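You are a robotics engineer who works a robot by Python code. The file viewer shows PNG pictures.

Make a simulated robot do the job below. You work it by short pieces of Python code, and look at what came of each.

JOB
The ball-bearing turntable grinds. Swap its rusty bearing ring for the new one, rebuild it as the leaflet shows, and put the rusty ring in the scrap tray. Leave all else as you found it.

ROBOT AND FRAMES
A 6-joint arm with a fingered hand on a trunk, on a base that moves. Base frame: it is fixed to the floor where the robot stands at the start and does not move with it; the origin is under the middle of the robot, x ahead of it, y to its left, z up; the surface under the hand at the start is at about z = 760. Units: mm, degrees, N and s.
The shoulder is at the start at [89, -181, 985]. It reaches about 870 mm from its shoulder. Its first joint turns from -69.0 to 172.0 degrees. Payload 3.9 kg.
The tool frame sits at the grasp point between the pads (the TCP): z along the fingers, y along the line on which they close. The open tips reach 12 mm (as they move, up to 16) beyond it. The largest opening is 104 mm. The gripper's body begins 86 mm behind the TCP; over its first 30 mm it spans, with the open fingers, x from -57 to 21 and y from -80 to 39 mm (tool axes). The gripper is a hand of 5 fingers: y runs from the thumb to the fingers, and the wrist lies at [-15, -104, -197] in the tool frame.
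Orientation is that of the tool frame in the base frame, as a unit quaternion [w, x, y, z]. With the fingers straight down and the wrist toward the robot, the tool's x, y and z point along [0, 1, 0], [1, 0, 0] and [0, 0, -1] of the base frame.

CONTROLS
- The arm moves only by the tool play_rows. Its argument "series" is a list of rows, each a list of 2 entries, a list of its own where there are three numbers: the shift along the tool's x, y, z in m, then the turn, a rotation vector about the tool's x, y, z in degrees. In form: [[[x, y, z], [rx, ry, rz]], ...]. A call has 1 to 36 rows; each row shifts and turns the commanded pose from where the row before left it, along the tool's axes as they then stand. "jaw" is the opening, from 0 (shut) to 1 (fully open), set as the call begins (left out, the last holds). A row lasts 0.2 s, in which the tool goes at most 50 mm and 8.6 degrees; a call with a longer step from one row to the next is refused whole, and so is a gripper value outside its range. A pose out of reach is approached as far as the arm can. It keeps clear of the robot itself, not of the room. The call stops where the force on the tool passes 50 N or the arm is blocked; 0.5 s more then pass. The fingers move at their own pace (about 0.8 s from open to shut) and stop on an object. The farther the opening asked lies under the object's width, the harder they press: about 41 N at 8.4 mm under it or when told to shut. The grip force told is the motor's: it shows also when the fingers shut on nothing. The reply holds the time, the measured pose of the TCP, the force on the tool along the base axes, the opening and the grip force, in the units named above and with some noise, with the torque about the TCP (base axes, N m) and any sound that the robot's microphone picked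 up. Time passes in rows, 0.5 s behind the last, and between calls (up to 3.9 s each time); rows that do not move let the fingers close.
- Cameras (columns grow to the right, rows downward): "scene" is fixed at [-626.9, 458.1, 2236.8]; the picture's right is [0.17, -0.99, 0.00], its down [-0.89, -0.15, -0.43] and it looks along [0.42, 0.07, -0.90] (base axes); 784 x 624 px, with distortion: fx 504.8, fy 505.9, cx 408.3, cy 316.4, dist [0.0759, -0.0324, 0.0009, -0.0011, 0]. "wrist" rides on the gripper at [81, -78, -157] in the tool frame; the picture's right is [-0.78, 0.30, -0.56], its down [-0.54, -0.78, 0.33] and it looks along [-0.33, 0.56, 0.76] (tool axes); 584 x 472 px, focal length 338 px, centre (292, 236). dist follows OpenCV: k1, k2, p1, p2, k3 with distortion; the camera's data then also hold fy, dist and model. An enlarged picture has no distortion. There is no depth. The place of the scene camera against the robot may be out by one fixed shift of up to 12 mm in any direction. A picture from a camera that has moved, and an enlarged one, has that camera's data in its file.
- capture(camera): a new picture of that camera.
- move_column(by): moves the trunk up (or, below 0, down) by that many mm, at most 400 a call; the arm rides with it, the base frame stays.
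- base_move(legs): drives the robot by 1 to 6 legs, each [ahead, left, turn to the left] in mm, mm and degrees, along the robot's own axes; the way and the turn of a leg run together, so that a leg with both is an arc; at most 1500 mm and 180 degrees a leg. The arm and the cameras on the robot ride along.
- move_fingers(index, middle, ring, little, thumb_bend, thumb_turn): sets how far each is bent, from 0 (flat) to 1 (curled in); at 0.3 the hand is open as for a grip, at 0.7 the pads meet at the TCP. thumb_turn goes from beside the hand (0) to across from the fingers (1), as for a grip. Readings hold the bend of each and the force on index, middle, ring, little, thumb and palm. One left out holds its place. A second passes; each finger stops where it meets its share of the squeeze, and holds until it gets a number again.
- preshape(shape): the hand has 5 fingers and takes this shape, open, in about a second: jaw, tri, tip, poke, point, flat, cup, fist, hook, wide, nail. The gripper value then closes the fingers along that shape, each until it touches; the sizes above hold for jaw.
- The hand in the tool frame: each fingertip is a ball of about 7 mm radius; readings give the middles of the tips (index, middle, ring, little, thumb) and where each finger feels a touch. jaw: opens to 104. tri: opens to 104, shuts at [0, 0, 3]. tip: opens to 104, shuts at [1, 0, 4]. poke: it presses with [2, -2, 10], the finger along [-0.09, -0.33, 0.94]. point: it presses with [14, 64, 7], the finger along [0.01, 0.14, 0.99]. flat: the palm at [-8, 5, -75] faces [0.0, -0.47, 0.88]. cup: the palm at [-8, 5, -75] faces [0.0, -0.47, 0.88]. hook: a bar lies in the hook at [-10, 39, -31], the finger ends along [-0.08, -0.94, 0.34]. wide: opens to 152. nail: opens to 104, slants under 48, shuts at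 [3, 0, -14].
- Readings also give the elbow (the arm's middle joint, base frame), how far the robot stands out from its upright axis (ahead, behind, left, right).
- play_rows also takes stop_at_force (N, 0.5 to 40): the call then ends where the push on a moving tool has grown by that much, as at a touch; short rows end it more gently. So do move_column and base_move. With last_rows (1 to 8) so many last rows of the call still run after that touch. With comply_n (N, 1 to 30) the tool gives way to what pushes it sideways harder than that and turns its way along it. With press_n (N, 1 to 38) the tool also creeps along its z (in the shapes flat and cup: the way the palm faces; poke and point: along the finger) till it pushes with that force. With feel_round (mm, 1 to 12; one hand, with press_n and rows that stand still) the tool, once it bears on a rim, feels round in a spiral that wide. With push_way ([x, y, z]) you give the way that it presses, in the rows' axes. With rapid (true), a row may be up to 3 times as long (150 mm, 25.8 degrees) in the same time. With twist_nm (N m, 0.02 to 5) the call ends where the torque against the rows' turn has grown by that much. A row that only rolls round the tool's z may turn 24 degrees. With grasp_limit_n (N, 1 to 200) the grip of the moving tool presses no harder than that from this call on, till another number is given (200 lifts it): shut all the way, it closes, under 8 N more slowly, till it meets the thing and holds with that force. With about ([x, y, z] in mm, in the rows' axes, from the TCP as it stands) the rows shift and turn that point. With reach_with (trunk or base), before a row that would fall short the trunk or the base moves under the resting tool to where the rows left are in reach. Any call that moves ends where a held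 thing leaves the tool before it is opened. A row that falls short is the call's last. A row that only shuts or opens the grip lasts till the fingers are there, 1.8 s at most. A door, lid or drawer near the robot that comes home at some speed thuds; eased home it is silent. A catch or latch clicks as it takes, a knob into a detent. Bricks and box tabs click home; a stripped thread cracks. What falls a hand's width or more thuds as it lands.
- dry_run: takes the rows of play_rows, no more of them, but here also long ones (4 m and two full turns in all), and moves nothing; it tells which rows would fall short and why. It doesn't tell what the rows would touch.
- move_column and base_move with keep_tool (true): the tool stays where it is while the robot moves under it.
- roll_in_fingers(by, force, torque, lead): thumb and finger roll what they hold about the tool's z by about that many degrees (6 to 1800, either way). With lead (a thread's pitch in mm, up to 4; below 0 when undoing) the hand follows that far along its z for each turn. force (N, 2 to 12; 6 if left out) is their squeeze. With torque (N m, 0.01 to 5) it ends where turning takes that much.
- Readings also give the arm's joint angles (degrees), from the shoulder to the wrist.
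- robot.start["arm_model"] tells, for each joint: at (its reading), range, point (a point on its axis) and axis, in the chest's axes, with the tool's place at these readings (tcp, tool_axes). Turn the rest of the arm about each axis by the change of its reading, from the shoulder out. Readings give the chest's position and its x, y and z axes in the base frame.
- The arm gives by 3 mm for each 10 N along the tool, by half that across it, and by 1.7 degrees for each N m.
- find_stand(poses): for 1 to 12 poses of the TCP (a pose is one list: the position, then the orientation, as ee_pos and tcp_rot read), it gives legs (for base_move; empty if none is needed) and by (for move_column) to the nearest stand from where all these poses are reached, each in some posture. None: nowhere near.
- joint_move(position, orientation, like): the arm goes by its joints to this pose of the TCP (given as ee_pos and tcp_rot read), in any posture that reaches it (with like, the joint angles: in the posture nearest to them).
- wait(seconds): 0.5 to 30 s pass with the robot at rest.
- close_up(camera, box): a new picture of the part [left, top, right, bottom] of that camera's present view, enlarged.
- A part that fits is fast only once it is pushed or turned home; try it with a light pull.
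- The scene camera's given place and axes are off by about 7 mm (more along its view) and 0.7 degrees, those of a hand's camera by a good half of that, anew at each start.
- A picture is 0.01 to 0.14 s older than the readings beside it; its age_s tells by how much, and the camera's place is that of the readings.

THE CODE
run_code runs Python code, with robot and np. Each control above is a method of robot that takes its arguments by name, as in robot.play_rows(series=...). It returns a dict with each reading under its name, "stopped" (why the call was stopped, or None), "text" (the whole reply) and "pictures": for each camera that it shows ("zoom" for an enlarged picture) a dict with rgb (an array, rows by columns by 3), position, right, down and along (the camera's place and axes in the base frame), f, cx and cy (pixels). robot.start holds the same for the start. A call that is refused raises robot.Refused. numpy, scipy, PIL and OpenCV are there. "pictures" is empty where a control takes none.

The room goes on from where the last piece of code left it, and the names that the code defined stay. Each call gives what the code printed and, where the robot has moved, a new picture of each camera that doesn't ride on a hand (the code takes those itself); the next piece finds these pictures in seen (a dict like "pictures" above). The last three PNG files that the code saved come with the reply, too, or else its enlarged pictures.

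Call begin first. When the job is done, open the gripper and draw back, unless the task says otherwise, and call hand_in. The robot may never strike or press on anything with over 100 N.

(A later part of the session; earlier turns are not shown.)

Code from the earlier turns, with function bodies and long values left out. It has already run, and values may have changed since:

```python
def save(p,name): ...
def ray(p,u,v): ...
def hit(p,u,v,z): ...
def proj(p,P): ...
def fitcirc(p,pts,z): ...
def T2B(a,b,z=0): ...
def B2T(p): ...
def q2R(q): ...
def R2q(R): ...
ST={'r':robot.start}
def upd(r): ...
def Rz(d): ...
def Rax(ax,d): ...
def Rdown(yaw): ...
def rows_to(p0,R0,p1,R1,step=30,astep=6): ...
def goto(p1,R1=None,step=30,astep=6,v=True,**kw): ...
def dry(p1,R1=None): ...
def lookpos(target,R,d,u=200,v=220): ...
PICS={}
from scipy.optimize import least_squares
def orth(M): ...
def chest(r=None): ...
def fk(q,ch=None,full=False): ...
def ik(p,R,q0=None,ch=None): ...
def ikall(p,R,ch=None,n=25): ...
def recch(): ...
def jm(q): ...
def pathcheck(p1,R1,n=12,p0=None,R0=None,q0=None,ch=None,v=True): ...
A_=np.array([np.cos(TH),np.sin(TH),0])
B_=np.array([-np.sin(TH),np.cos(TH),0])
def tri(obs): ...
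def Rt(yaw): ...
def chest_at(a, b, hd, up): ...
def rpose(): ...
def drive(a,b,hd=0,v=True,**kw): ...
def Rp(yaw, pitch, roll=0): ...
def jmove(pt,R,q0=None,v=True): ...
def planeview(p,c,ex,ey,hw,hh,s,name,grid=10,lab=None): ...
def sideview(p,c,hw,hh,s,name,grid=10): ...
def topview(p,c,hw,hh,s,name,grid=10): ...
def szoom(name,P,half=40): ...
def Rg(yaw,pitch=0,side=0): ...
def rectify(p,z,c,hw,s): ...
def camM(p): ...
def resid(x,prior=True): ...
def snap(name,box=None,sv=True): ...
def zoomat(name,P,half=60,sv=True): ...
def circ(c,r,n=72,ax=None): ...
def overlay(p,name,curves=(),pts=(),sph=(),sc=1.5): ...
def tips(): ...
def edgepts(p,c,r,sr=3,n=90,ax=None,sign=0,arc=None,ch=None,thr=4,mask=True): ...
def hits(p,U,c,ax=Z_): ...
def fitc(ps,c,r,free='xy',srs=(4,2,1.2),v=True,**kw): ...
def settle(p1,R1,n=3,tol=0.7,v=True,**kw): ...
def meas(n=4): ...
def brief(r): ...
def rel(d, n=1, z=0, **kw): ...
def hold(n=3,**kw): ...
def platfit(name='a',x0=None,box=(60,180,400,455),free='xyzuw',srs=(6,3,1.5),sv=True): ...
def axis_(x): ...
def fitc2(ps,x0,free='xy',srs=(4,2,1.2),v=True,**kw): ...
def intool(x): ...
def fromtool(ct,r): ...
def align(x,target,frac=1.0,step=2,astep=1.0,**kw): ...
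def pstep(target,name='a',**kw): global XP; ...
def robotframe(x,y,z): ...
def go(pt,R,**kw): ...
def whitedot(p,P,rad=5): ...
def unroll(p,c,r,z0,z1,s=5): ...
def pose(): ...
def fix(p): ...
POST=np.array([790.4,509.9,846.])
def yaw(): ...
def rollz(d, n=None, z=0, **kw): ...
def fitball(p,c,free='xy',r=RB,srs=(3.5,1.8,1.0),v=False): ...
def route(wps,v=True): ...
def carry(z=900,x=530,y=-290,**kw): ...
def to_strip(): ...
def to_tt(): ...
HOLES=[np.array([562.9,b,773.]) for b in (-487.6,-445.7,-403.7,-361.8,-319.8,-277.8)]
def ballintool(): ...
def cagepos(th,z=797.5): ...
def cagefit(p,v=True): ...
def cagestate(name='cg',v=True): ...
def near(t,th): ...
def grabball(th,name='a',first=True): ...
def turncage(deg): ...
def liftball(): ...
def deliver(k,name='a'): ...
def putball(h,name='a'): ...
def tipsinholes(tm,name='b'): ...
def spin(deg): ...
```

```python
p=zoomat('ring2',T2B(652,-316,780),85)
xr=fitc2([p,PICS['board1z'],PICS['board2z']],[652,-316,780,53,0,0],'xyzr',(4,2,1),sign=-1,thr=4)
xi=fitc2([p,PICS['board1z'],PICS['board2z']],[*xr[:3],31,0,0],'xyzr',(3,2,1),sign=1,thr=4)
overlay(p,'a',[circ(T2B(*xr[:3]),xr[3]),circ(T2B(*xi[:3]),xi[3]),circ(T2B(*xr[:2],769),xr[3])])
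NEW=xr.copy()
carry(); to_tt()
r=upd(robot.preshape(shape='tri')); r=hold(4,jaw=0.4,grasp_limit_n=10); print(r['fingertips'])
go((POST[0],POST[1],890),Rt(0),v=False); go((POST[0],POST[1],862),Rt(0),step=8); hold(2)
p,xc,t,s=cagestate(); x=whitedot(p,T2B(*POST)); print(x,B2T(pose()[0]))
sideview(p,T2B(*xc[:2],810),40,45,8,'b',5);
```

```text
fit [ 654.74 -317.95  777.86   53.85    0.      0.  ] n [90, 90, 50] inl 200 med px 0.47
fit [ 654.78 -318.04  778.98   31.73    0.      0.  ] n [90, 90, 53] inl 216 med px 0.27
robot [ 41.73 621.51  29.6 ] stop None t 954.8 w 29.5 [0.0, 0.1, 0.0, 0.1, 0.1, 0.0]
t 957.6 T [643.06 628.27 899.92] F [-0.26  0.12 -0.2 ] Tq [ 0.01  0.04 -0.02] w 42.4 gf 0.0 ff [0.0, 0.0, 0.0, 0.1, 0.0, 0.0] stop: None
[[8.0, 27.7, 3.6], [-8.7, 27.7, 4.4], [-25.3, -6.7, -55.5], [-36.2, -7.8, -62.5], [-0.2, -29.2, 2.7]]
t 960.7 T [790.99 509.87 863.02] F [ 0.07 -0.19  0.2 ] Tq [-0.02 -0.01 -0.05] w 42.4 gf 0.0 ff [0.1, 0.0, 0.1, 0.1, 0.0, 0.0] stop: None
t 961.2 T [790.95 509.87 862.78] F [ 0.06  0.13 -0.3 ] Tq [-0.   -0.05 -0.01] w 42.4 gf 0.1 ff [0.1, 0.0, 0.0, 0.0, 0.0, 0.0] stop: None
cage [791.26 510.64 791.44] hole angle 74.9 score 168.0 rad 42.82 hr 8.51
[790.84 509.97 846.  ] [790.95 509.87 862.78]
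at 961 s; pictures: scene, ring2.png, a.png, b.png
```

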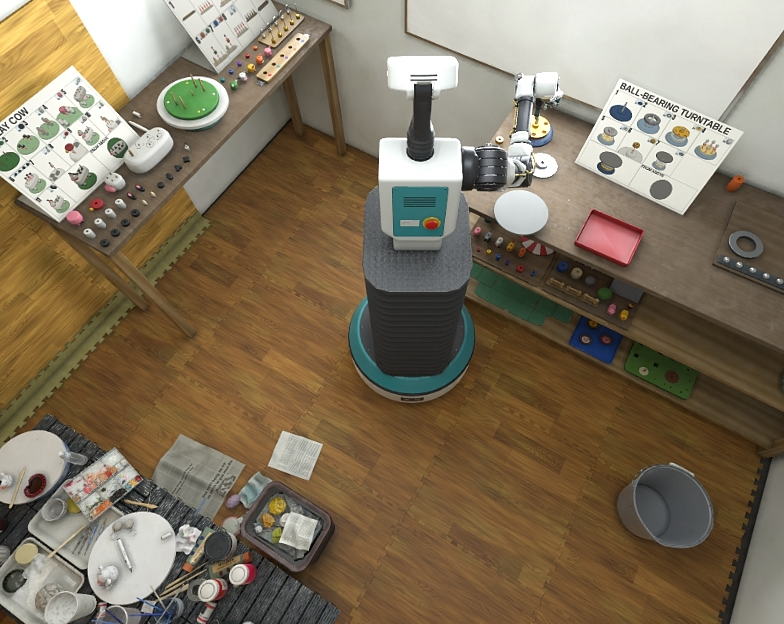

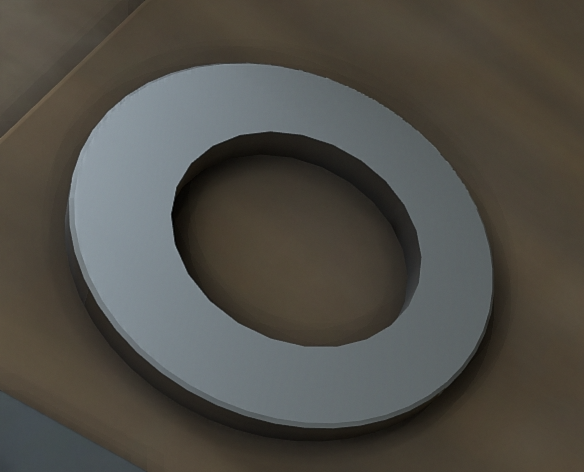

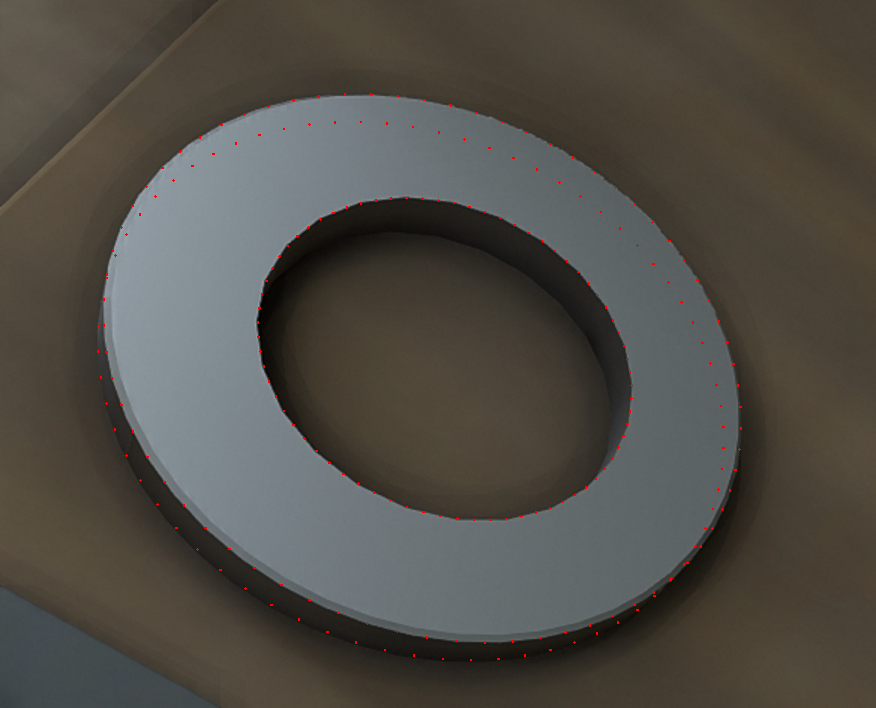

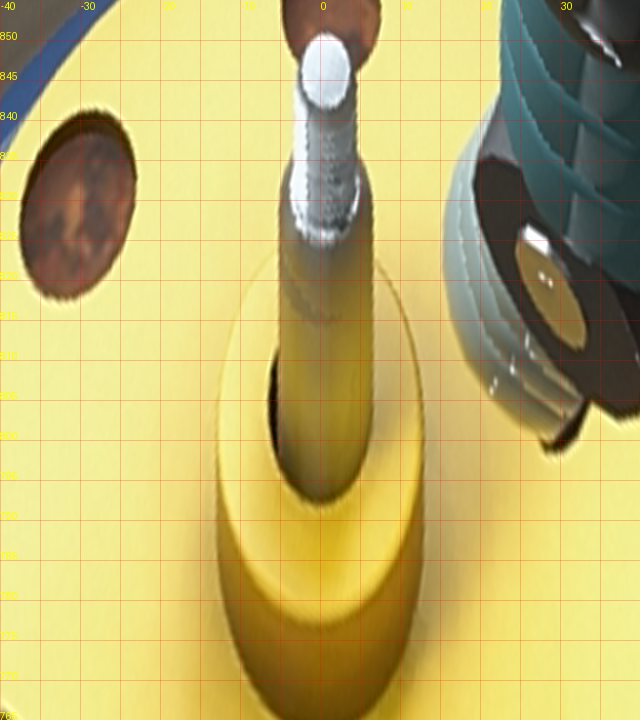

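```python
p=zoomat('h',T2B(POST[0],POST[1],805),60,False)
best=None
for z in (799,801,803,805):
    x=fitc2(p,[xc[0],xc[1],z,12.7,0,0],'zr',(1.5,1,.6),thr=2,arc=(-100,100),n=60)
overlay(p,'a',[circ(T2B(*x[:3]),x[3]),circ(T2B(*xc[:3]),13)])
```

```text
fit [791.26 510.64 793.78  13.08   0.     0.  ] n [57] inl 32 med px 0.92
fit [791.26 510.64 804.01  12.59   0.     0.  ] n [60] inl 51 med px 0.29
fit [791.26 510.64 804.04  12.6    0.     0.  ] n [60] inl 51 med px 0.33
fit [791.26 510.64 804.03  12.6    0.     0.  ] n [60] inl 51 med px 0.33
at 961 s; pictures: a.png
```

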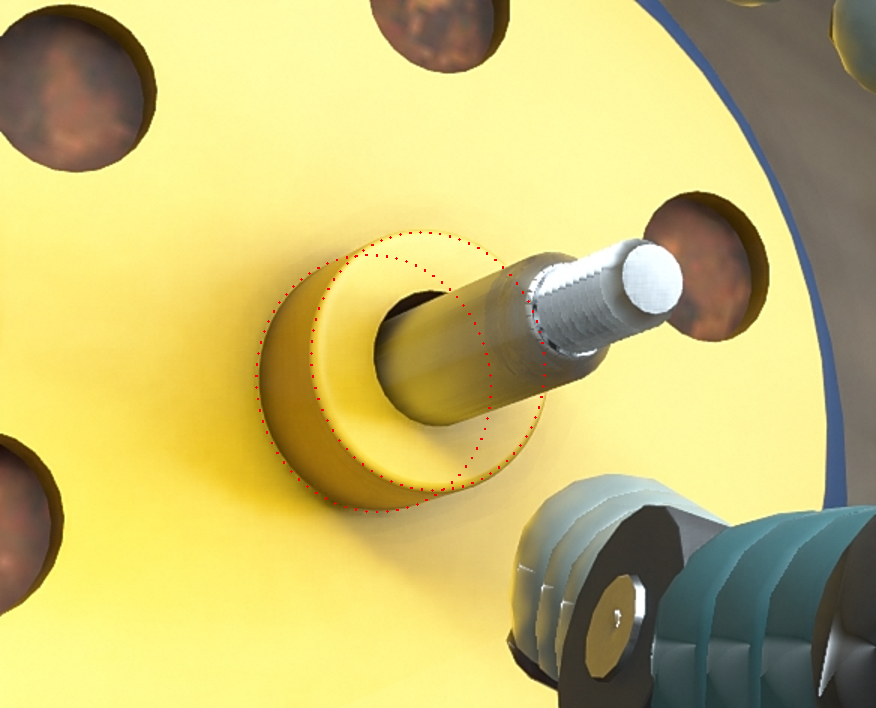

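```python
POST[:2]=(791.0,510.2)
P=B2T(pose()[0])
r=rel((xc[0]-P[0]+0.5,xc[1]-P[1],812-P[2]),12,2,stop_at_force=3)
P=B2T(pose()[0]); r=rel((0,0,805.2-P[2]),7,2,stop_at_force=2.5)
r=hold(6,jaw=0.0,grasp_limit_n=10); print(r['fingertips'],r.get('touch'),r.get('mean force'))
zoomat('cage0',T2B(POST[0],POST[1],805),70)
r=rel((0,0,5),5,4,stop_at_force=6); print(r.get('mean force'))
zoomat('a',T2B(POST[0],POST[1],805),70);
```

```text
t 964.2 T [794.06 511.91 812.55] F [ 0.34  0.54 -0.4 ] Tq [ 0.01  0.03 -0.02] w 42.4 gf 0.0 ff [0.0, 0.1, 0.0, 0.0, 0.0, 0.1] stop: None
t 966.2 T [793.25 510.61 805.46] F [ 0.26 -0.12 -0.3 ] Tq [-0.01  0.02  0.01] w 42.4 gf 0.1 ff [0.1, 0.1, 0.0, 0.0, 0.0, 0.0] stop: None
t 969.0 T [793.12 510.92 805.36] F [-1.26 -0.34 -0.3 ] Tq [-0.04  0.04  0.  ] w 16.8 gf 9.7 ff [4.4, 4.0, 0.0, 0.1, 9.5, 0.0] stop: None
[[8.7, 13.7, 4.8], [-9.3, 13.0, 4.0], [-25.6, -5.4, -65.1], [-36.4, -5.5, -69.8], [0.1, -17.7, 2.4]] [[7.2, 9.5, 3.8], [-5.6, 9.2, 4.8], None, None, [0.5, -13.3, 2.4]] [-0.37, 0.04, 0.14]
t 971.1 T [792.94 510.6  810.37] F [-0.73  0.27 -0.3 ] Tq [ 0.    0.   -0.04] w 16.7 gf 10.0 ff [4.6, 4.6, 0.0, 0.1, 9.2, 0.0] stop: None
[0.01, 0.05, -0.35]
at 971 s; pictures: scene, cage0.png, a.png
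```

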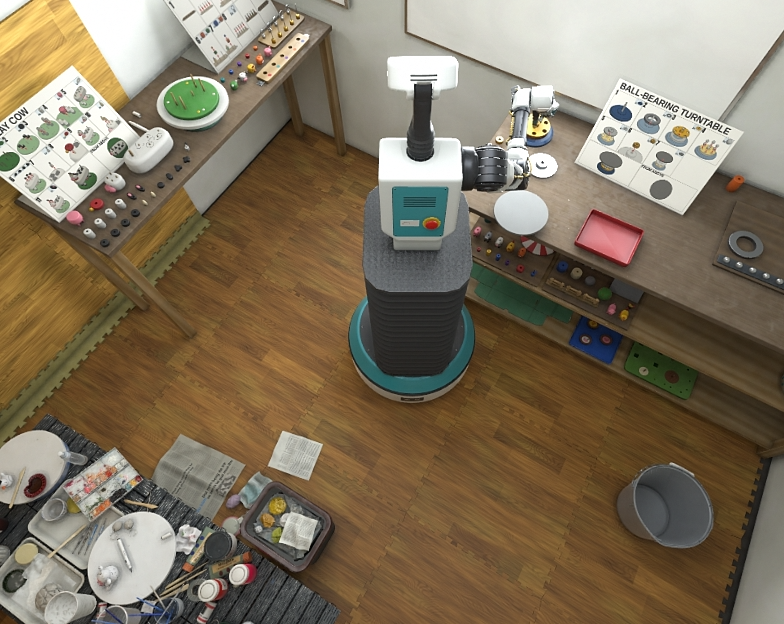

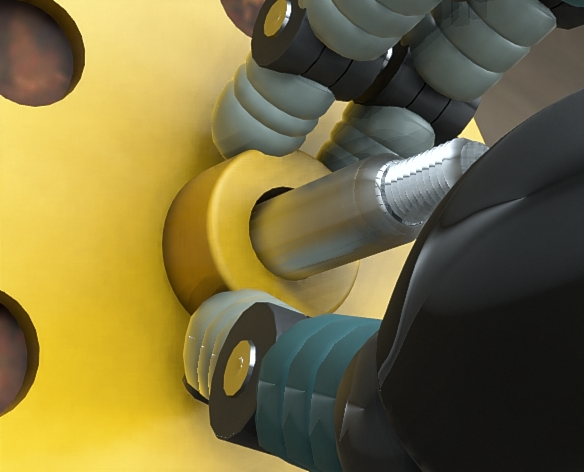

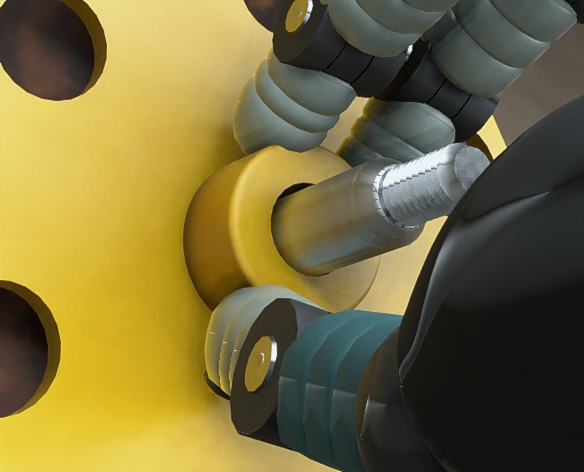

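```python
r=rel((0,0,62),20,1,stop_at_force=3)
if r['stopped']: raise RuntimeError
r=rel((0,0,15),2,1)
CAGE=np.array([585,570.])
go((*CAGE,887),Rt(10),step=15,astep=4); p=snap('a')
go((*CAGE,788),Rt(10),step=12)
r=rel((0,0,-16),20,0,stop_at_force=2)
r=hold(5,jaw=0.42); r=rel((0,0,35),4,1)
zoomat('b',T2B(*CAGE,770),130)
go((*CAGE,900),Rt(10),v=False)
r=upd(robot.preshape(shape='wide')); print(r['fingertips'])
for j in (0.9,0.82,0.75,0.7): r=hold(4,jaw=j,grasp_limit_n=25); print(j,r['fingertips'])
r=hold(4,jaw=0.85)
go((760,490,900),Rt(0)); hold(2); p=zoomat('rust',T2B(POST[0],POST[1],790),110)
```

```text
t 975.5 T [792.42 511.44 873.14] F [ 0.1  -0.28 -1.  ] Tq [ 0.03 -0.01  0.02] w 15.8 gf 9.5 ff [5.2, 4.9, 0.0, 0.0, 9.8, 0.1] stop: None
t 976.3 T [792.84 510.62 887.05] F [-0.13  0.06  0.  ] Tq [ 0.01 -0.04 -0.02] w 15.8 gf 9.8 ff [5.1, 4.9, 0.0, 0.0, 9.8, 0.1] stop: None
t 979.9 T [583.24 571.67 887.36] F [-0.09 -0.35  0.  ] Tq [-0.01  0.01  0.01] w 15.8 gf 10.2 ff [5.3, 4.8, 0.0, 0.0, 9.8, 0.0] stop: None
t 982.7 T [587.89 568.67 790.12] F [-0.01  0.32 -0.3 ] Tq [0.02 0.03 0.02] w 16.6 gf 9.7 ff [6.3, 6.0, 0.0, 0.0, 9.7, 0.0] stop: None
  !! off by [ 2.28 -2.22  2.12] 0.3 | ["joints allow a turn about the tool's z of: [90.0, -120.0]", 'trunk travel left (down, up): [-313.0, 145.0]']
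t 986.7 T [587.64 568.01 777.18] F [-0.19  0.25 -0.1 ] Tq [ 0.01  0.01 -0.01] w 16.5 gf 10.5 ff [5.6, 5.9, 0.0, 0.1, 9.6, 0.0] stop: stopped in row 17: the force on the tool changed by as much as was asked; the commanded pose now lies on the row's line, as far along as the tool got
t 988.6 T [586.98 568.38 777.3 ] F [-0.64  0.3  -0.1 ] Tq [-0.02  0.02 -0.02] w 43.3 gf 0.0 ff [0.1, 0.0, 0.0, 0.0, 0.0, 0.1] stop: None
t 989.9 T [586.63 569.23 811.9 ] F [ 0.7  -0.18  0.4 ] Tq [0.01 0.01 0.03] w 43.3 gf 0.1 ff [0.0, 0.1, 0.0, 0.0, 0.0, 0.0] stop: None
[[6.9, 82.1, -14.1], [-10.7, 81.4, -12.1], [-29.6, 76.6, -12.9], [-46.0, 68.6, -28.2], [-0.9, -82.9, -14.6]]
t 993.6 T [584.71 570.26 899.66] F [0.  0.  0.4] Tq [ 0.01 -0.02 -0.01] w 136.8 gf 0.1 ff [0.0, 0.1, 0.1, 0.0, 0.0, 0.0] stop: None
0.9 [[7.2, 74.9, -8.3], [-10.8, 75.1, -6.3], [-26.8, 75.2, -11.0], [-43.5, 72.2, -31.9], [0.2, -74.6, -7.4]]
t 995.2 T [584.71 570.25 899.66] F [ 0.23 -0.34 -0.1 ] Tq [-0.01 -0.04 -0.01] w 124.1 gf 0.0 ff [0.0, 0.1, 0.0, 0.1, 0.0, 0.1] stop: None
0.82 [[5.3, 68.7, -4.4], [-10.8, 69.2, -2.2], [-27.0, 69.6, -6.7], [-43.7, 67.2, -26.6], [0.1, -69.1, -3.8]]
t 996.4 T [584.71 570.25 899.66] F [-1.   -0.46  0.2 ] Tq [-0.    0.01 -0.02] w 111.9 gf 0.1 ff [0.0, 0.1, 0.0, 0.0, 0.0, 0.1] stop: None
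0.75 [[6.5, 61.4, 0.6], [-10.5, 62.7, 1.9], [-26.9, 64.4, -2.9], [-42.5, 61.7, -23.2], [-0.2, -57.0, 1.1]]
t 997.9 T [584.71 570.25 899.66] F [-0.24 -0.51  0.6 ] Tq [-0.01  0.01 -0.02] w 106.7 gf 0.0 ff [0.0, 0.1, 0.0, 0.0, 0.0, 0.0] stop: None
0.7 [[5.4, 60.4, 2.6], [-11.0, 60.2, 4.3], [-26.0, 60.5, -0.7], [-42.9, 58.2, -19.5], [-0.2, -61.0, 1.3]]
t 999.2 T [584.71 570.25 899.66] F [ 0.44 -1.22 -0.7 ] Tq [ 0.    0.02 -0.02] w 128.6 gf 0.1 ff [0.1, 0.1, 0.1, 0.0, 0.0, 0.1] stop: None
t 1001.2 T [758.65 490.38 901.65] F [0.59 0.42 0.  ] Tq [-0.02 -0.02 -0.02] w 128.7 gf 0.0 ff [0.0, 0.0, 0.0, 0.1, 0.0, 0.0] stop: None
t 1002.3 T [759.89 490.52 901.62] F [ 0.5   0.39 -0.1 ] Tq [-0.01  0.02  0.03] w 128.7 gf 0.0 ff [0.0, 0.0, 0.1, 0.1, 0.1, 0.0] stop: None
at 1002 s; pictures: scene, a.png, b.png, rust.png
```

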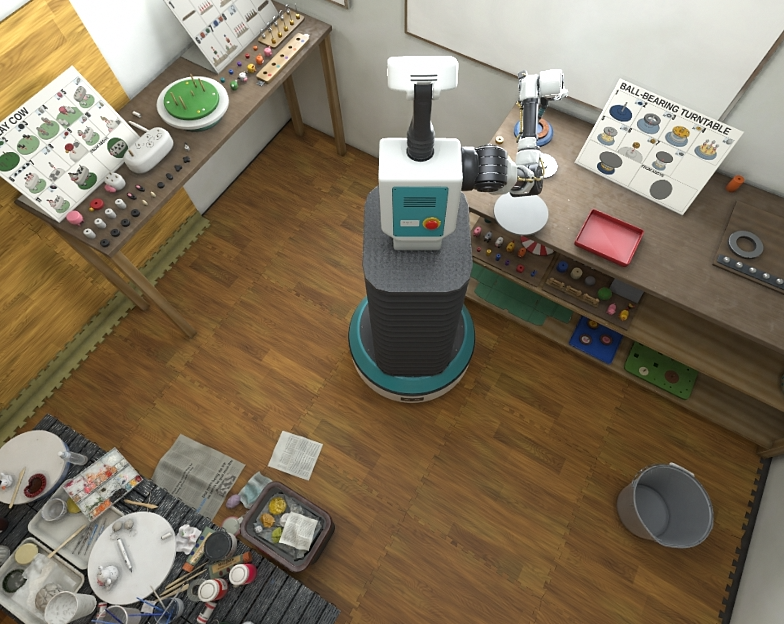

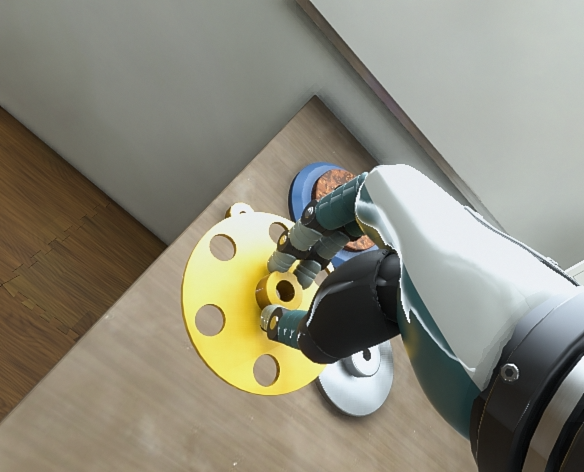

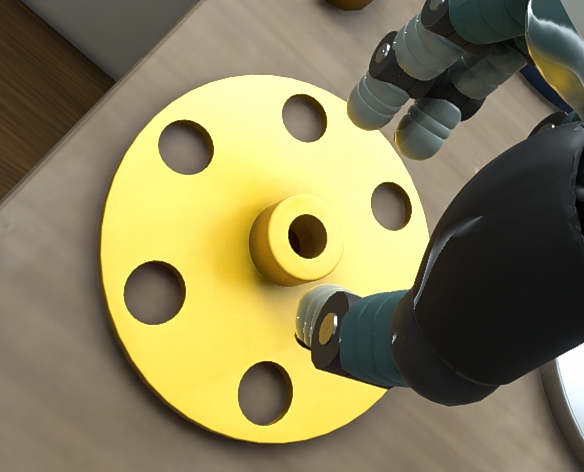

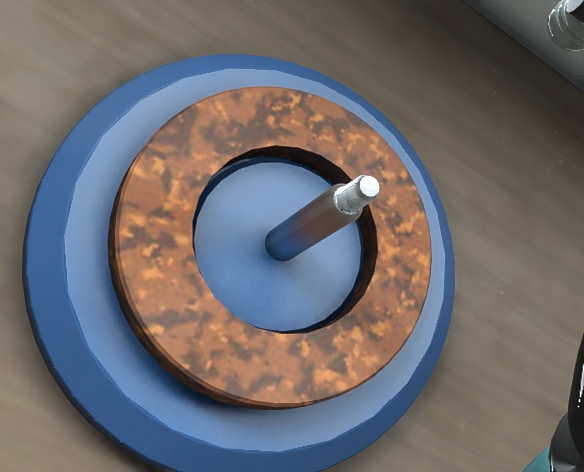

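```python
xi=fitc2(p,[791,510.2,787.6,31.7,0,0],'xyz',(3,2,1),sign=1,thr=4,arc=(100,260)); xo=fitc2(p,[791,510.2,786.6,53.85,0,0],'xyz',(3,2,1),thr=4,arc=(90,270),ch=(-1,0,1),sign=1); print(whitedot(p,T2B(*POST)))
RUST=(xi[:2]+xo[:2])/2
R=Rax(B_,-0.8)@Rt(0)   # thumb side a little lower
print('thumb dz',(R@np.array([0,-60,0]))[2])
P1=T2B(*RUST,0)-R@np.array([-5,0,0])
r=hold(4,jaw=0.78); print(r['fingertips'])
go((P1@A_,P1@B_,880),R,v=False); go((P1@A_,P1@B_,805),R,step=6,stop_at_force=3); hold(2)
p=snap('x',[130,120,470,395],False); overlay(p,'a',[circ(T2B(*RUST,786.6),53.85)],sph=[(t,7) for t in tips()])
print(B2T(tips()[0])-[*RUST,0],B2T(tips()[1])-[*RUST,0],B2T(tips()[4])-[*RUST,0])
```

```text
fit [791.92 510.53 786.7   31.7    0.     0.  ] n [85] inl 82 med px 0.18
fit [791.91 510.61 785.6   53.85   0.     0.  ] n [90] inl 90 med px 0.09
[791.36 510.2  846.  ]
thumb dz -0.8377308203487163
t 1003.8 T [759.99 490.48 901.49] F [0.4  0.36 0.1 ] Tq [-0.03 -0.    0.  ] w 117.7 gf 0.0 ff [0.0, 0.0, 0.0, 0.0, 0.1, 0.1] stop: None
[[6.6, 66.1, -2.3], [-12.0, 65.8, -0.8], [-26.5, 67.1, -4.4], [-44.1, 64.1, -24.4], [-0.3, -67.0, -2.5]]
t 1008.0 T [792.3  513.89 804.66] F [-0.31 -0.32  0.2 ] Tq [0. 0. 0.] w 117.7 gf 0.0 ff [0.1, 0.1, 0.0, 0.0, 0.1, 0.0] stop: None
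t 1008.5 T [792.41 513.93 804.76] F [-0.28 -0.1   0.5 ] Tq [-0.02 -0.02 -0.04] w 117.7 gf 0.0 ff [0.0, 0.0, 0.0, 0.0, 0.1, 0.1] stop: None
[ 66.54   9.93 808.3 ] [ 66.27  -8.66 806.7 ] [-66.54   3.07 806.04]
at 1009 s; pictures: scene, a.png
```

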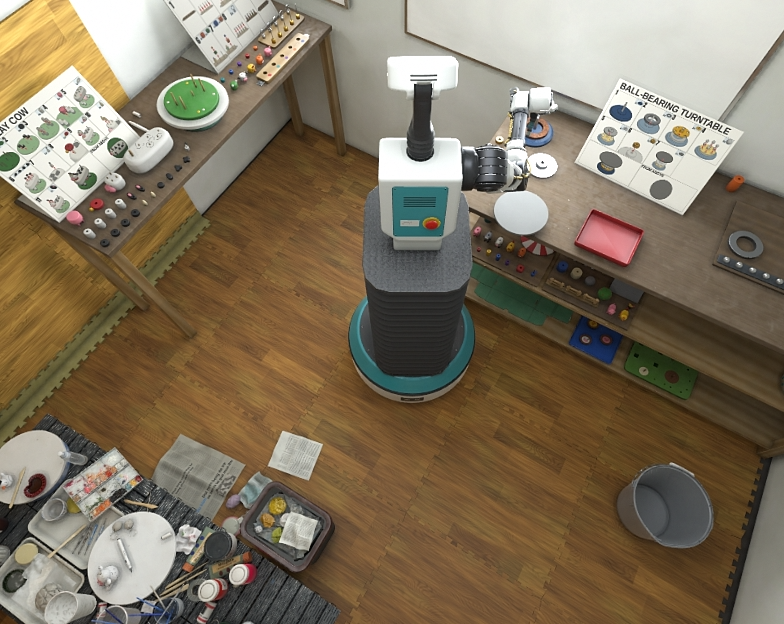

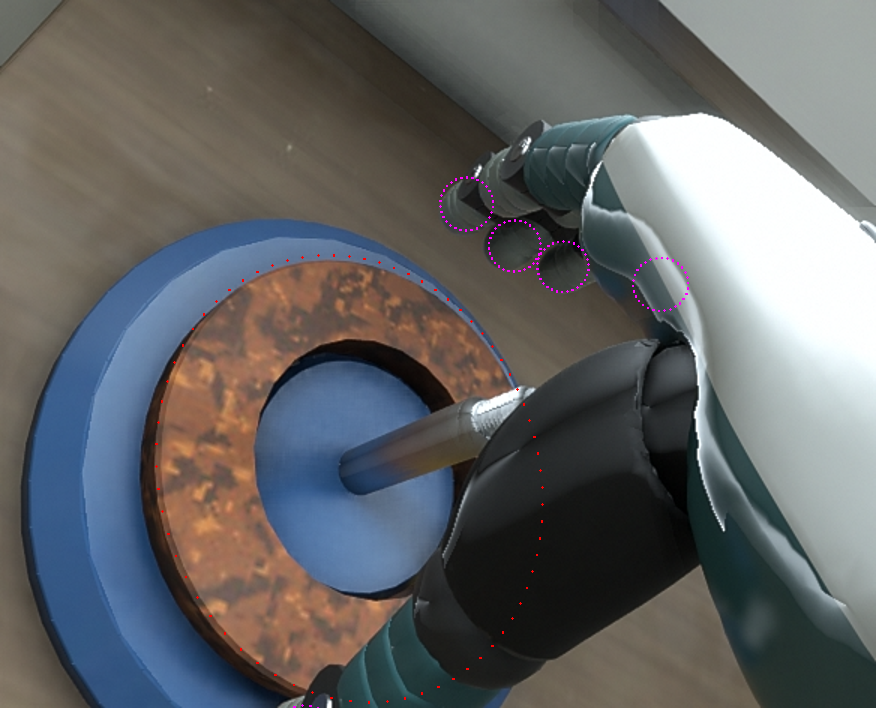

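```python
r=rel((-0.8,0,-12),6,1,stop_at_force=3)
r=rel((0,0,-13),20,0,stop_at_force=2); print(r.get('touch'),[B2T(t).round(1) for t in tips()])
```

```text
t 1010.2 T [792.2  514.51 792.57] F [-0.51  0.24  0.1 ] Tq [-0.02  0.03  0.04] w 117.7 gf 0.0 ff [0.0, 0.0, 0.0, 0.0, 0.1, 0.0] stop: None
t 1014.5 T [792.26 515.74 781.83] F [ 0.81  0.4  -0.5 ] Tq [-0.01  0.03 -0.01] w 117.7 gf 0.1 ff [0.1, 0.0, 0.0, 0.0, 0.1, 0.0] stop: None
None [array([858.3, 522.5, 785.4]), array([858.1, 503.9, 783.8]), array([859.3, 489.4, 787.4]), array([856. , 471.7, 807.3]), array([725.2, 515.3, 783.1])]
at 1015 s; pictures: scene
```

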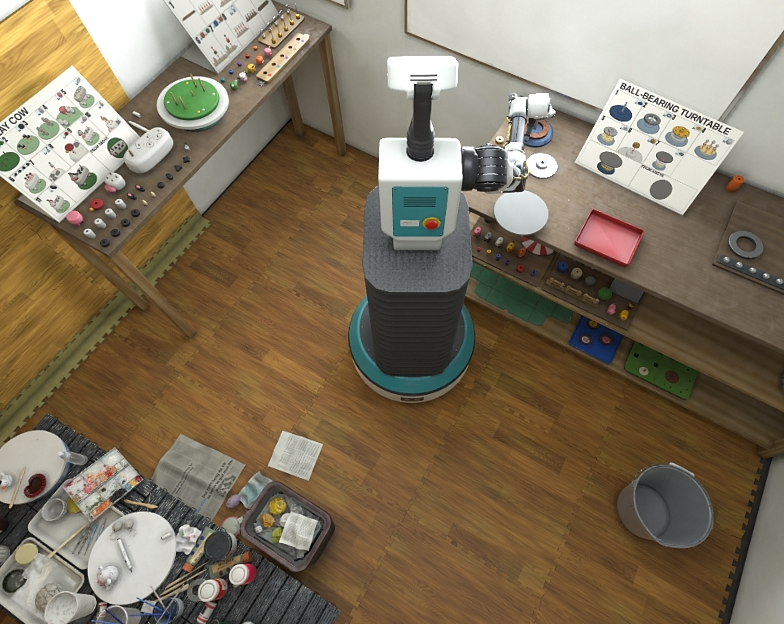

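```python
r=rel((0,0,4.5),3,2)
r=hold(7,jaw=0.0,grasp_limit_n=22); print(r.get('touch'),r['fingertips'],r.get('mean force'))
p=snap('a',[100,130,500,453])
```

```text
t 1015.6 T [790.96 516.11 785.58] F [0.41 0.04 0.1 ] Tq [ 0.   -0.03  0.02] w 117.7 gf 0.0 ff [0.0, 0.0, 0.0, 0.1, 0.1, 0.0] stop: None
t 1017.6 T [791.97 515.45 788.11] F [-0.98  1.56  4.9 ] Tq [-0.03  0.08  0.02] w 102.1 gf 22.2 ff [12.2, 5.4, 2.6, 0.1, 22.4, 0.0] stop: None
[[4.7, 51.0, 1.5], [-11.2, 50.7, 4.6], [-24.9, 47.8, 1.0], None, [0.2, -54.0, -0.9]] [[6.7, 56.1, 3.3], [-11.5, 56.1, 3.4], [-27.0, 52.6, 0.7], [-42.8, 52.1, -16.4], [-0.2, -60.1, 1.7]] [-0.41, 0.41, 2.37]
at 1018 s; pictures: scene, a.png
```

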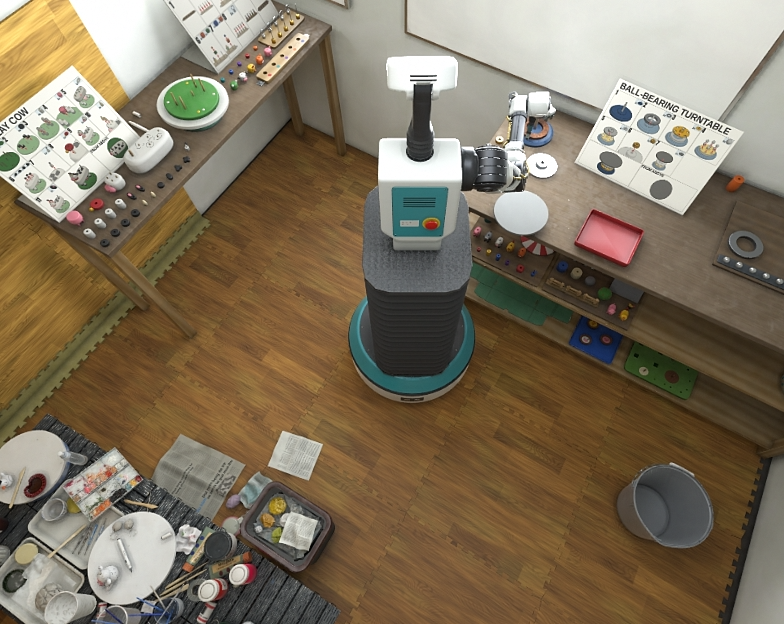

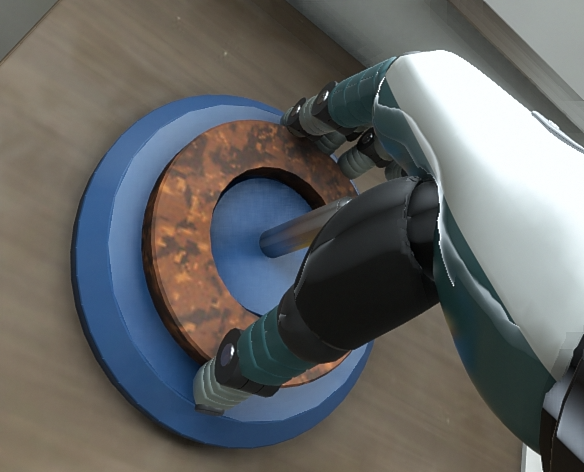

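```python
def ringfit(x0,name='a',free='xyzuw',sv=True,srs=(4,2,1),kw=None):
    p=snap('x',[130,150,430,392],False); x=np.array(x0,float); idx=[{'x':0,'y':1,'z':2,'r':3,'u':4,'w':5}[k] for k in free]
    for sr in srs:
        ax=axis_(x); c=T2B(*x[:3])
        E=[(edgepts(p,c,31.7,sr,ax=ax,thr=5,n=90),31.7,0),(edgepts(p,c-ax*1.0,53.85,sr,ax=ax,thr=5,n=120),53.85,1.0)]
        def f(y):
            xx=x.copy(); xx[idx]=y; a_=axis_(xx); out=[]
            for U,rr,dz in E:
                cc=T2B(*xx[:3])-a_*dz; H=hits(p,U,cc,a_)-cc; H=H/np.linalg.norm(H,axis=1)[:,None]; Q=cc+H*rr
                u0=proj(p,Q); T=proj(p,Q+np.cross(a_,H)*.2)-u0; T/=np.linalg.norm(T,axis=1)[:,None]
                out.append((U-u0)[:,0]*T[:,1]-(U-u0)[:,1]*T[:,0])
            return np.concatenate(out)
        s_=least_squares(f,x[idx],loss='soft_l1',f_scale=1.0); s_=least_squares(f,s_.x,loss='cauchy',f_scale=0.5); x[idx]=s_.x
    print('ring',x,'inl',int((np.abs(s_.fun)<1).sum()),'/',len(s_.fun))
    if sv: overlay(p,name,[circ(T2B(*x[:3]),31.7,60,axis_(x)),circ(T2B(*x[:3])-axis_(x),53.85,90,axis_(x))])
    return x
XR=ringfit([791.5,510.5,787.3,53.85,0,0]); ct=intool(XR); print(ct)
r=rel((0,0,8),8,4,stop_at_force=16); print(r.get('mean force'),r.get('touch'))
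XR=ringfit(fromtool(ct,53.85),'b'); print(intool(XR))
```

```text
ring [790.68 510.2  786.86  53.85  -0.01   0.04] inl 111 / 125
(array([-5.25, -1.31,  1.21]), array([ 0.  ,  0.02, -1.  ]))
t 1020.2 T [790.6  515.36 792.84] F [-0.7   0.18 -1.5 ] Tq [ 0.04 -0.01  0.05] w 102.1 gf 21.8 ff [13.3, 5.7, 3.6, 0.0, 21.6, 0.0] stop: None
[-0.04, -0.24, -1.74] [[4.7, 50.9, 3.0], [-11.3, 51.3, 3.6], [-25.6, 47.7, 0.6], None, [-0.2, -54.1, 0.6]]
ring [789.37 509.85 790.67  53.85   0.24   2.25] inl 110 / 123
(array([-5.52, -1.26,  2.13]), array([ 0.04,  0.02, -1.  ]))
at 1020 s; pictures: scene, a.png, b.png
```

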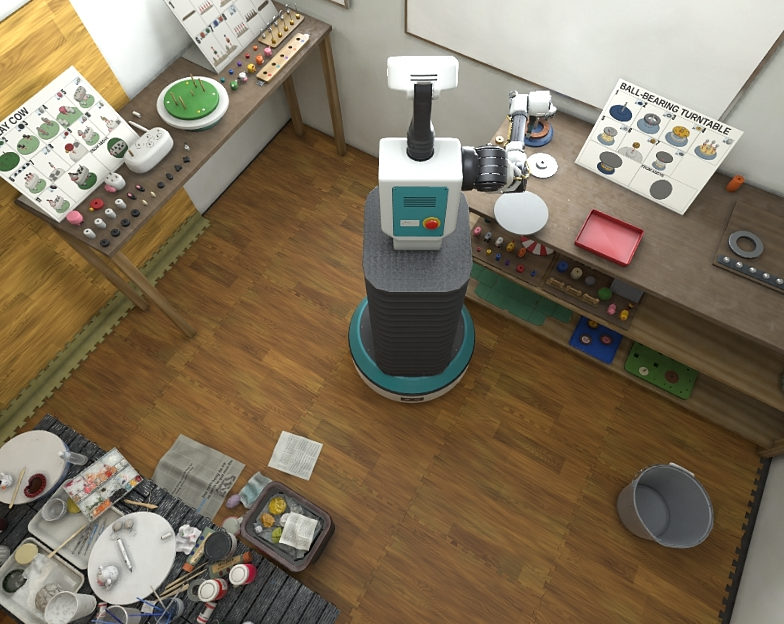

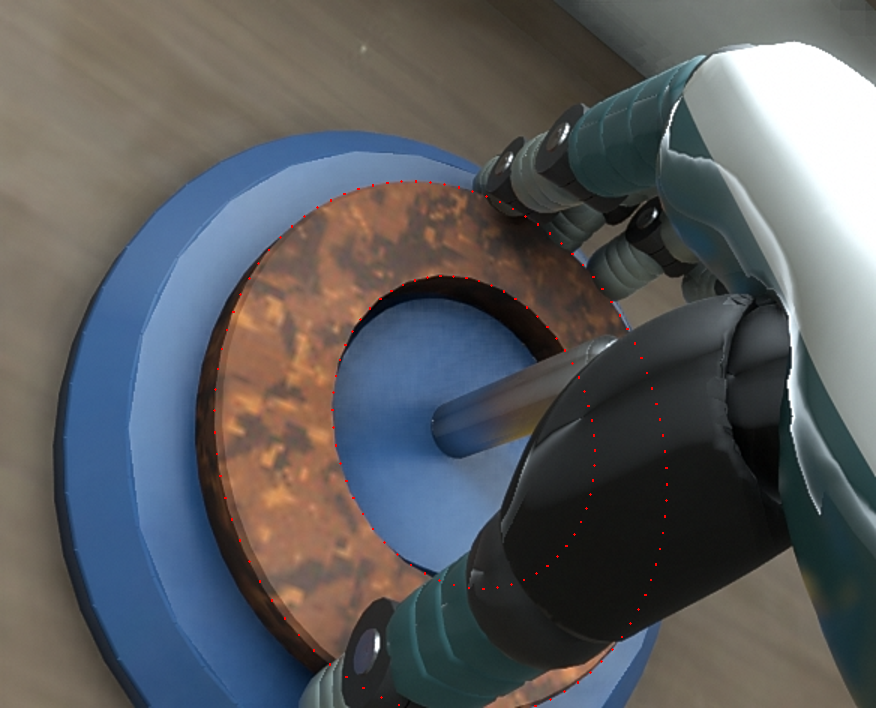

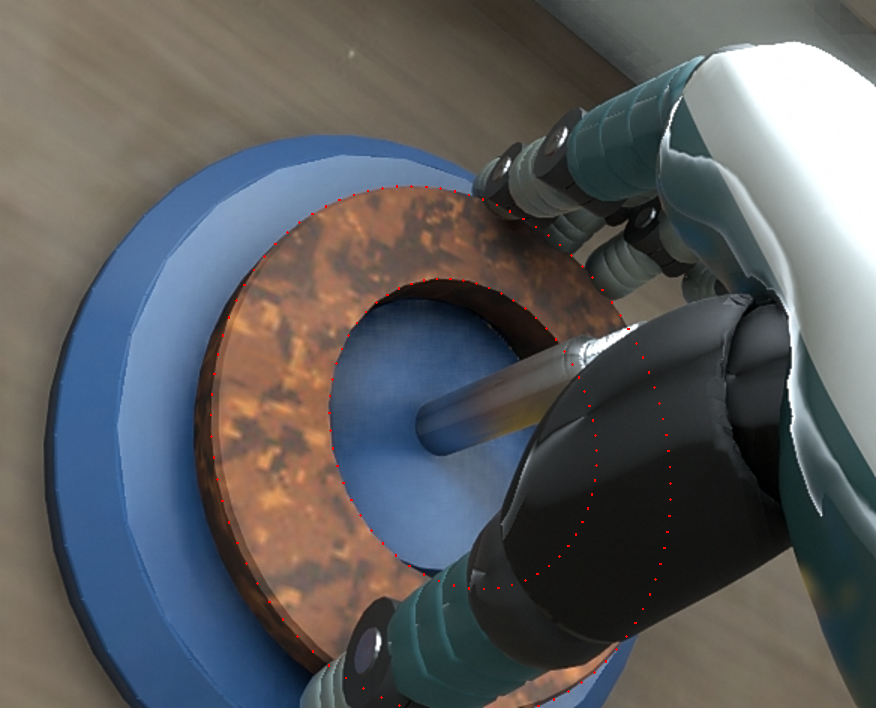

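```python
ct=intool(XR)
r=rel((0,0,10),5,6,stop_at_force=4); XR=ringfit(fromtool(ct,53.85),'b'); ct=intool(XR); print(ct,r.get('touch'))
r=upd(robot.wait(seconds=4)); XR=ringfit(fromtool(ct,53.85),'b'); ct2=intool(XR); print(ct2,r.get('touch'))
if ct2[0][2]-ct[0][2]<0.4:
    r=rel((0,0,85),17,1,stop_at_force=4); XR=ringfit(fromtool(ct,53.85),'b'); print(intool(XR))
```

```text
t 1022.6 T [790.53 516.52 802.96] F [-0.61  0.21 -2.4 ] Tq [ 0.03 -0.02 -0.02] w 101.8 gf 22.2 ff [13.9, 6.4, 3.6, 0.0, 22.3, 0.0] stop: None
ring [789.64 510.63 800.    53.85  -0.32   1.77] inl 111 / 128
(array([-5.91, -0.95,  2.92]), array([ 0.04,  0.01, -1.  ])) [[4.4, 51.4, 2.4], [-9.8, 50.6, 4.2], [-25.1, 48.1, 0.9], None, [-1.9, -54.2, 0.4]]
ring [789.81 510.34 799.71  53.85  -0.41   1.32] inl 110 / 129
(array([-6.21, -0.79,  3.17]), array([ 0.03,  0.01, -1.  ])) [[4.1, 51.2, 2.4], [-11.0, 50.9, 4.1], [-24.6, 48.2, 2.1], None, [-1.0, -53.8, -0.1]]
t 1031.1 T [791.77 514.47 890.23] F [ 0.36 -0.4   0.2 ] Tq [ 0.02 -0.02 -0.01] w 66.5 gf 0.1 ff [0.0, 0.0, 0.0, 0.0, 0.0, 0.1] stop: stopped in row 18: the held thing left the tool; the commanded pose is now the measured one
ring [794.76 504.3  878.43  53.85  -5.11   6.9 ] inl 29 / 64
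(array([-10.22,   2.8 ,  11.8 ]), array([ 0.12, -0.07, -0.99]))
at 1032 s; pictures: scene, b.png
```

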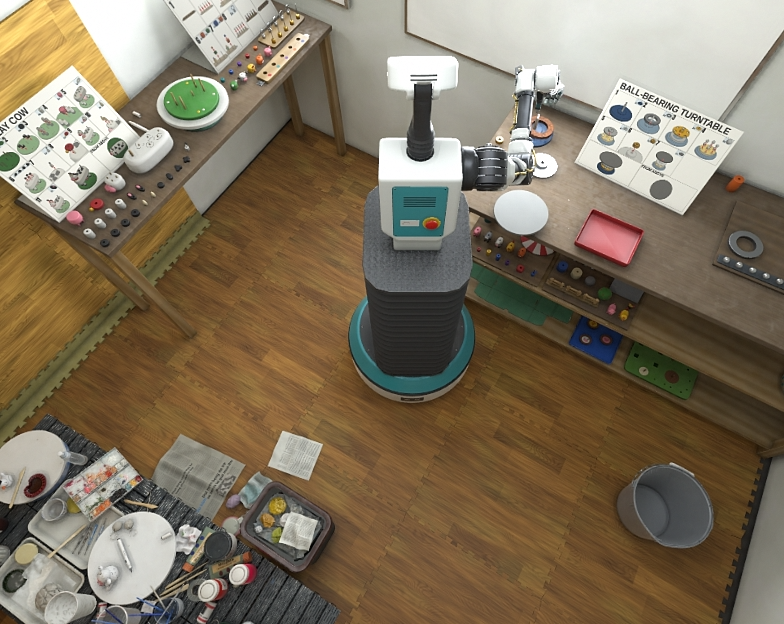

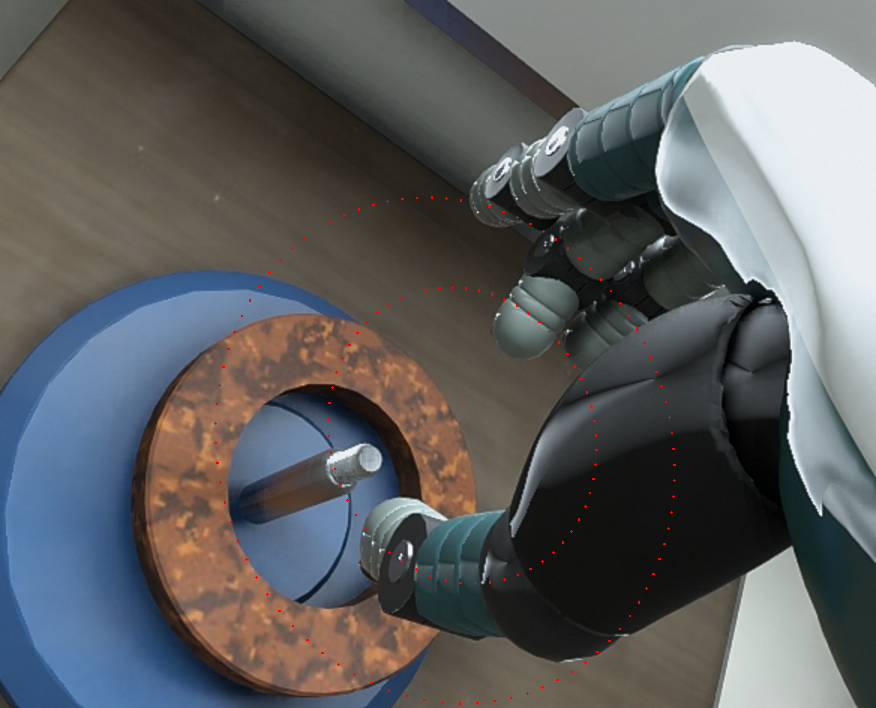

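```python
print(ST['r']['text'])
r=hold(5,jaw=0.8)
go((760,470,900),Rt(0)); hold(2); p=zoomat('rust',T2B(POST[0],POST[1]-10,790),115)
print(whitedot(p,T2B(*POST)))
xb=fitc2(p,[791,510.2,760,74.8,0,0],'xy',(4,2,1),arc=(-70,70),sign=1,ch=(1,0,0))
topview(p,T2B(POST[0],POST[1]-10,789),85,85,5,'b');
```

```text
time: 1031.1
ee_pos: [918.5, 219.6, 890.5]
tcp_rot: [0.006, 0.817, 0.576, 0.006]
ft_force: [0.2, -0.5, 0.2]
ft_torque: [0.01, -0.03, -0.01]
grip_width: 66.5
gripper_force: 0.1
shape: wide
bend: [0.36, 0.45, 0.42, 0.47, 0.46, 1.0]
finger forces: [0.0, 0.0, 0.0, 0.0, 0.0, 0.1]
fingertips: [[5.9, 46.9, 6.1], [-9.5, 39.2, 3.9], [-26.8, 43.7, 0.6], [-43.3, 40.1, -11.7], [-0.2, -30.9, 3.9]]
joint angles: [38.3, 25.2, 0.0, 77.2, 7.7, -78.0, 22.3]
elbow: [519.0, 293.1, 978.0]
joints allow a turn about the tool's z of: [80.0, -80.0]
trunk travel left (down, up): [-313.0, 145.0]
robot x, y, heading: [247.7, 571.5, 10.0]
stands out: [658.0, 309.0, 284.0, 534.0]
chest position: [235.6, 567.3, 1207.8]
chest axes: [[0.9829, 0.1749, -0.058], [-0.175, 0.9846, 0.0032], [0.0577, 0.007, 0.9983]]
stopped in row 18: the held thing left the tool; the commanded pose is now the measured one
t 1036.2 T [791.73 514.42 890.19] F [-0.18 -0.38  0.6 ] Tq [-0.03 -0.01 -0.03] w 119.3 gf 0.1 ff [0.0, 0.0, 0.0, 0.1, 0.0, 0.1] stop: None
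t 1037.1 T [758.87 470.16 900.72] F [0.43 0.58 0.  ] Tq [0.02 0.06 0.01] w 119.3 gf 0.0 ff [0.0, 0.0, 0.0, 0.1, 0.0, 0.0] stop: None
t 1037.5 T [759.65 471.77 900.46] F [-0.19  0.25  0.1 ] Tq [-0.03  0.02  0.01] w 119.3 gf 0.0 ff [0.0, 0.0, 0.0, 0.1, 0.0, 0.0] stop: None
[791.7 510.7 846. ]
fit [791.59 510.88 760.    74.8    0.     0.  ] n [59] inl 47 med px 0.33
at 1038 s; pictures: scene, rust.png, b.png
```

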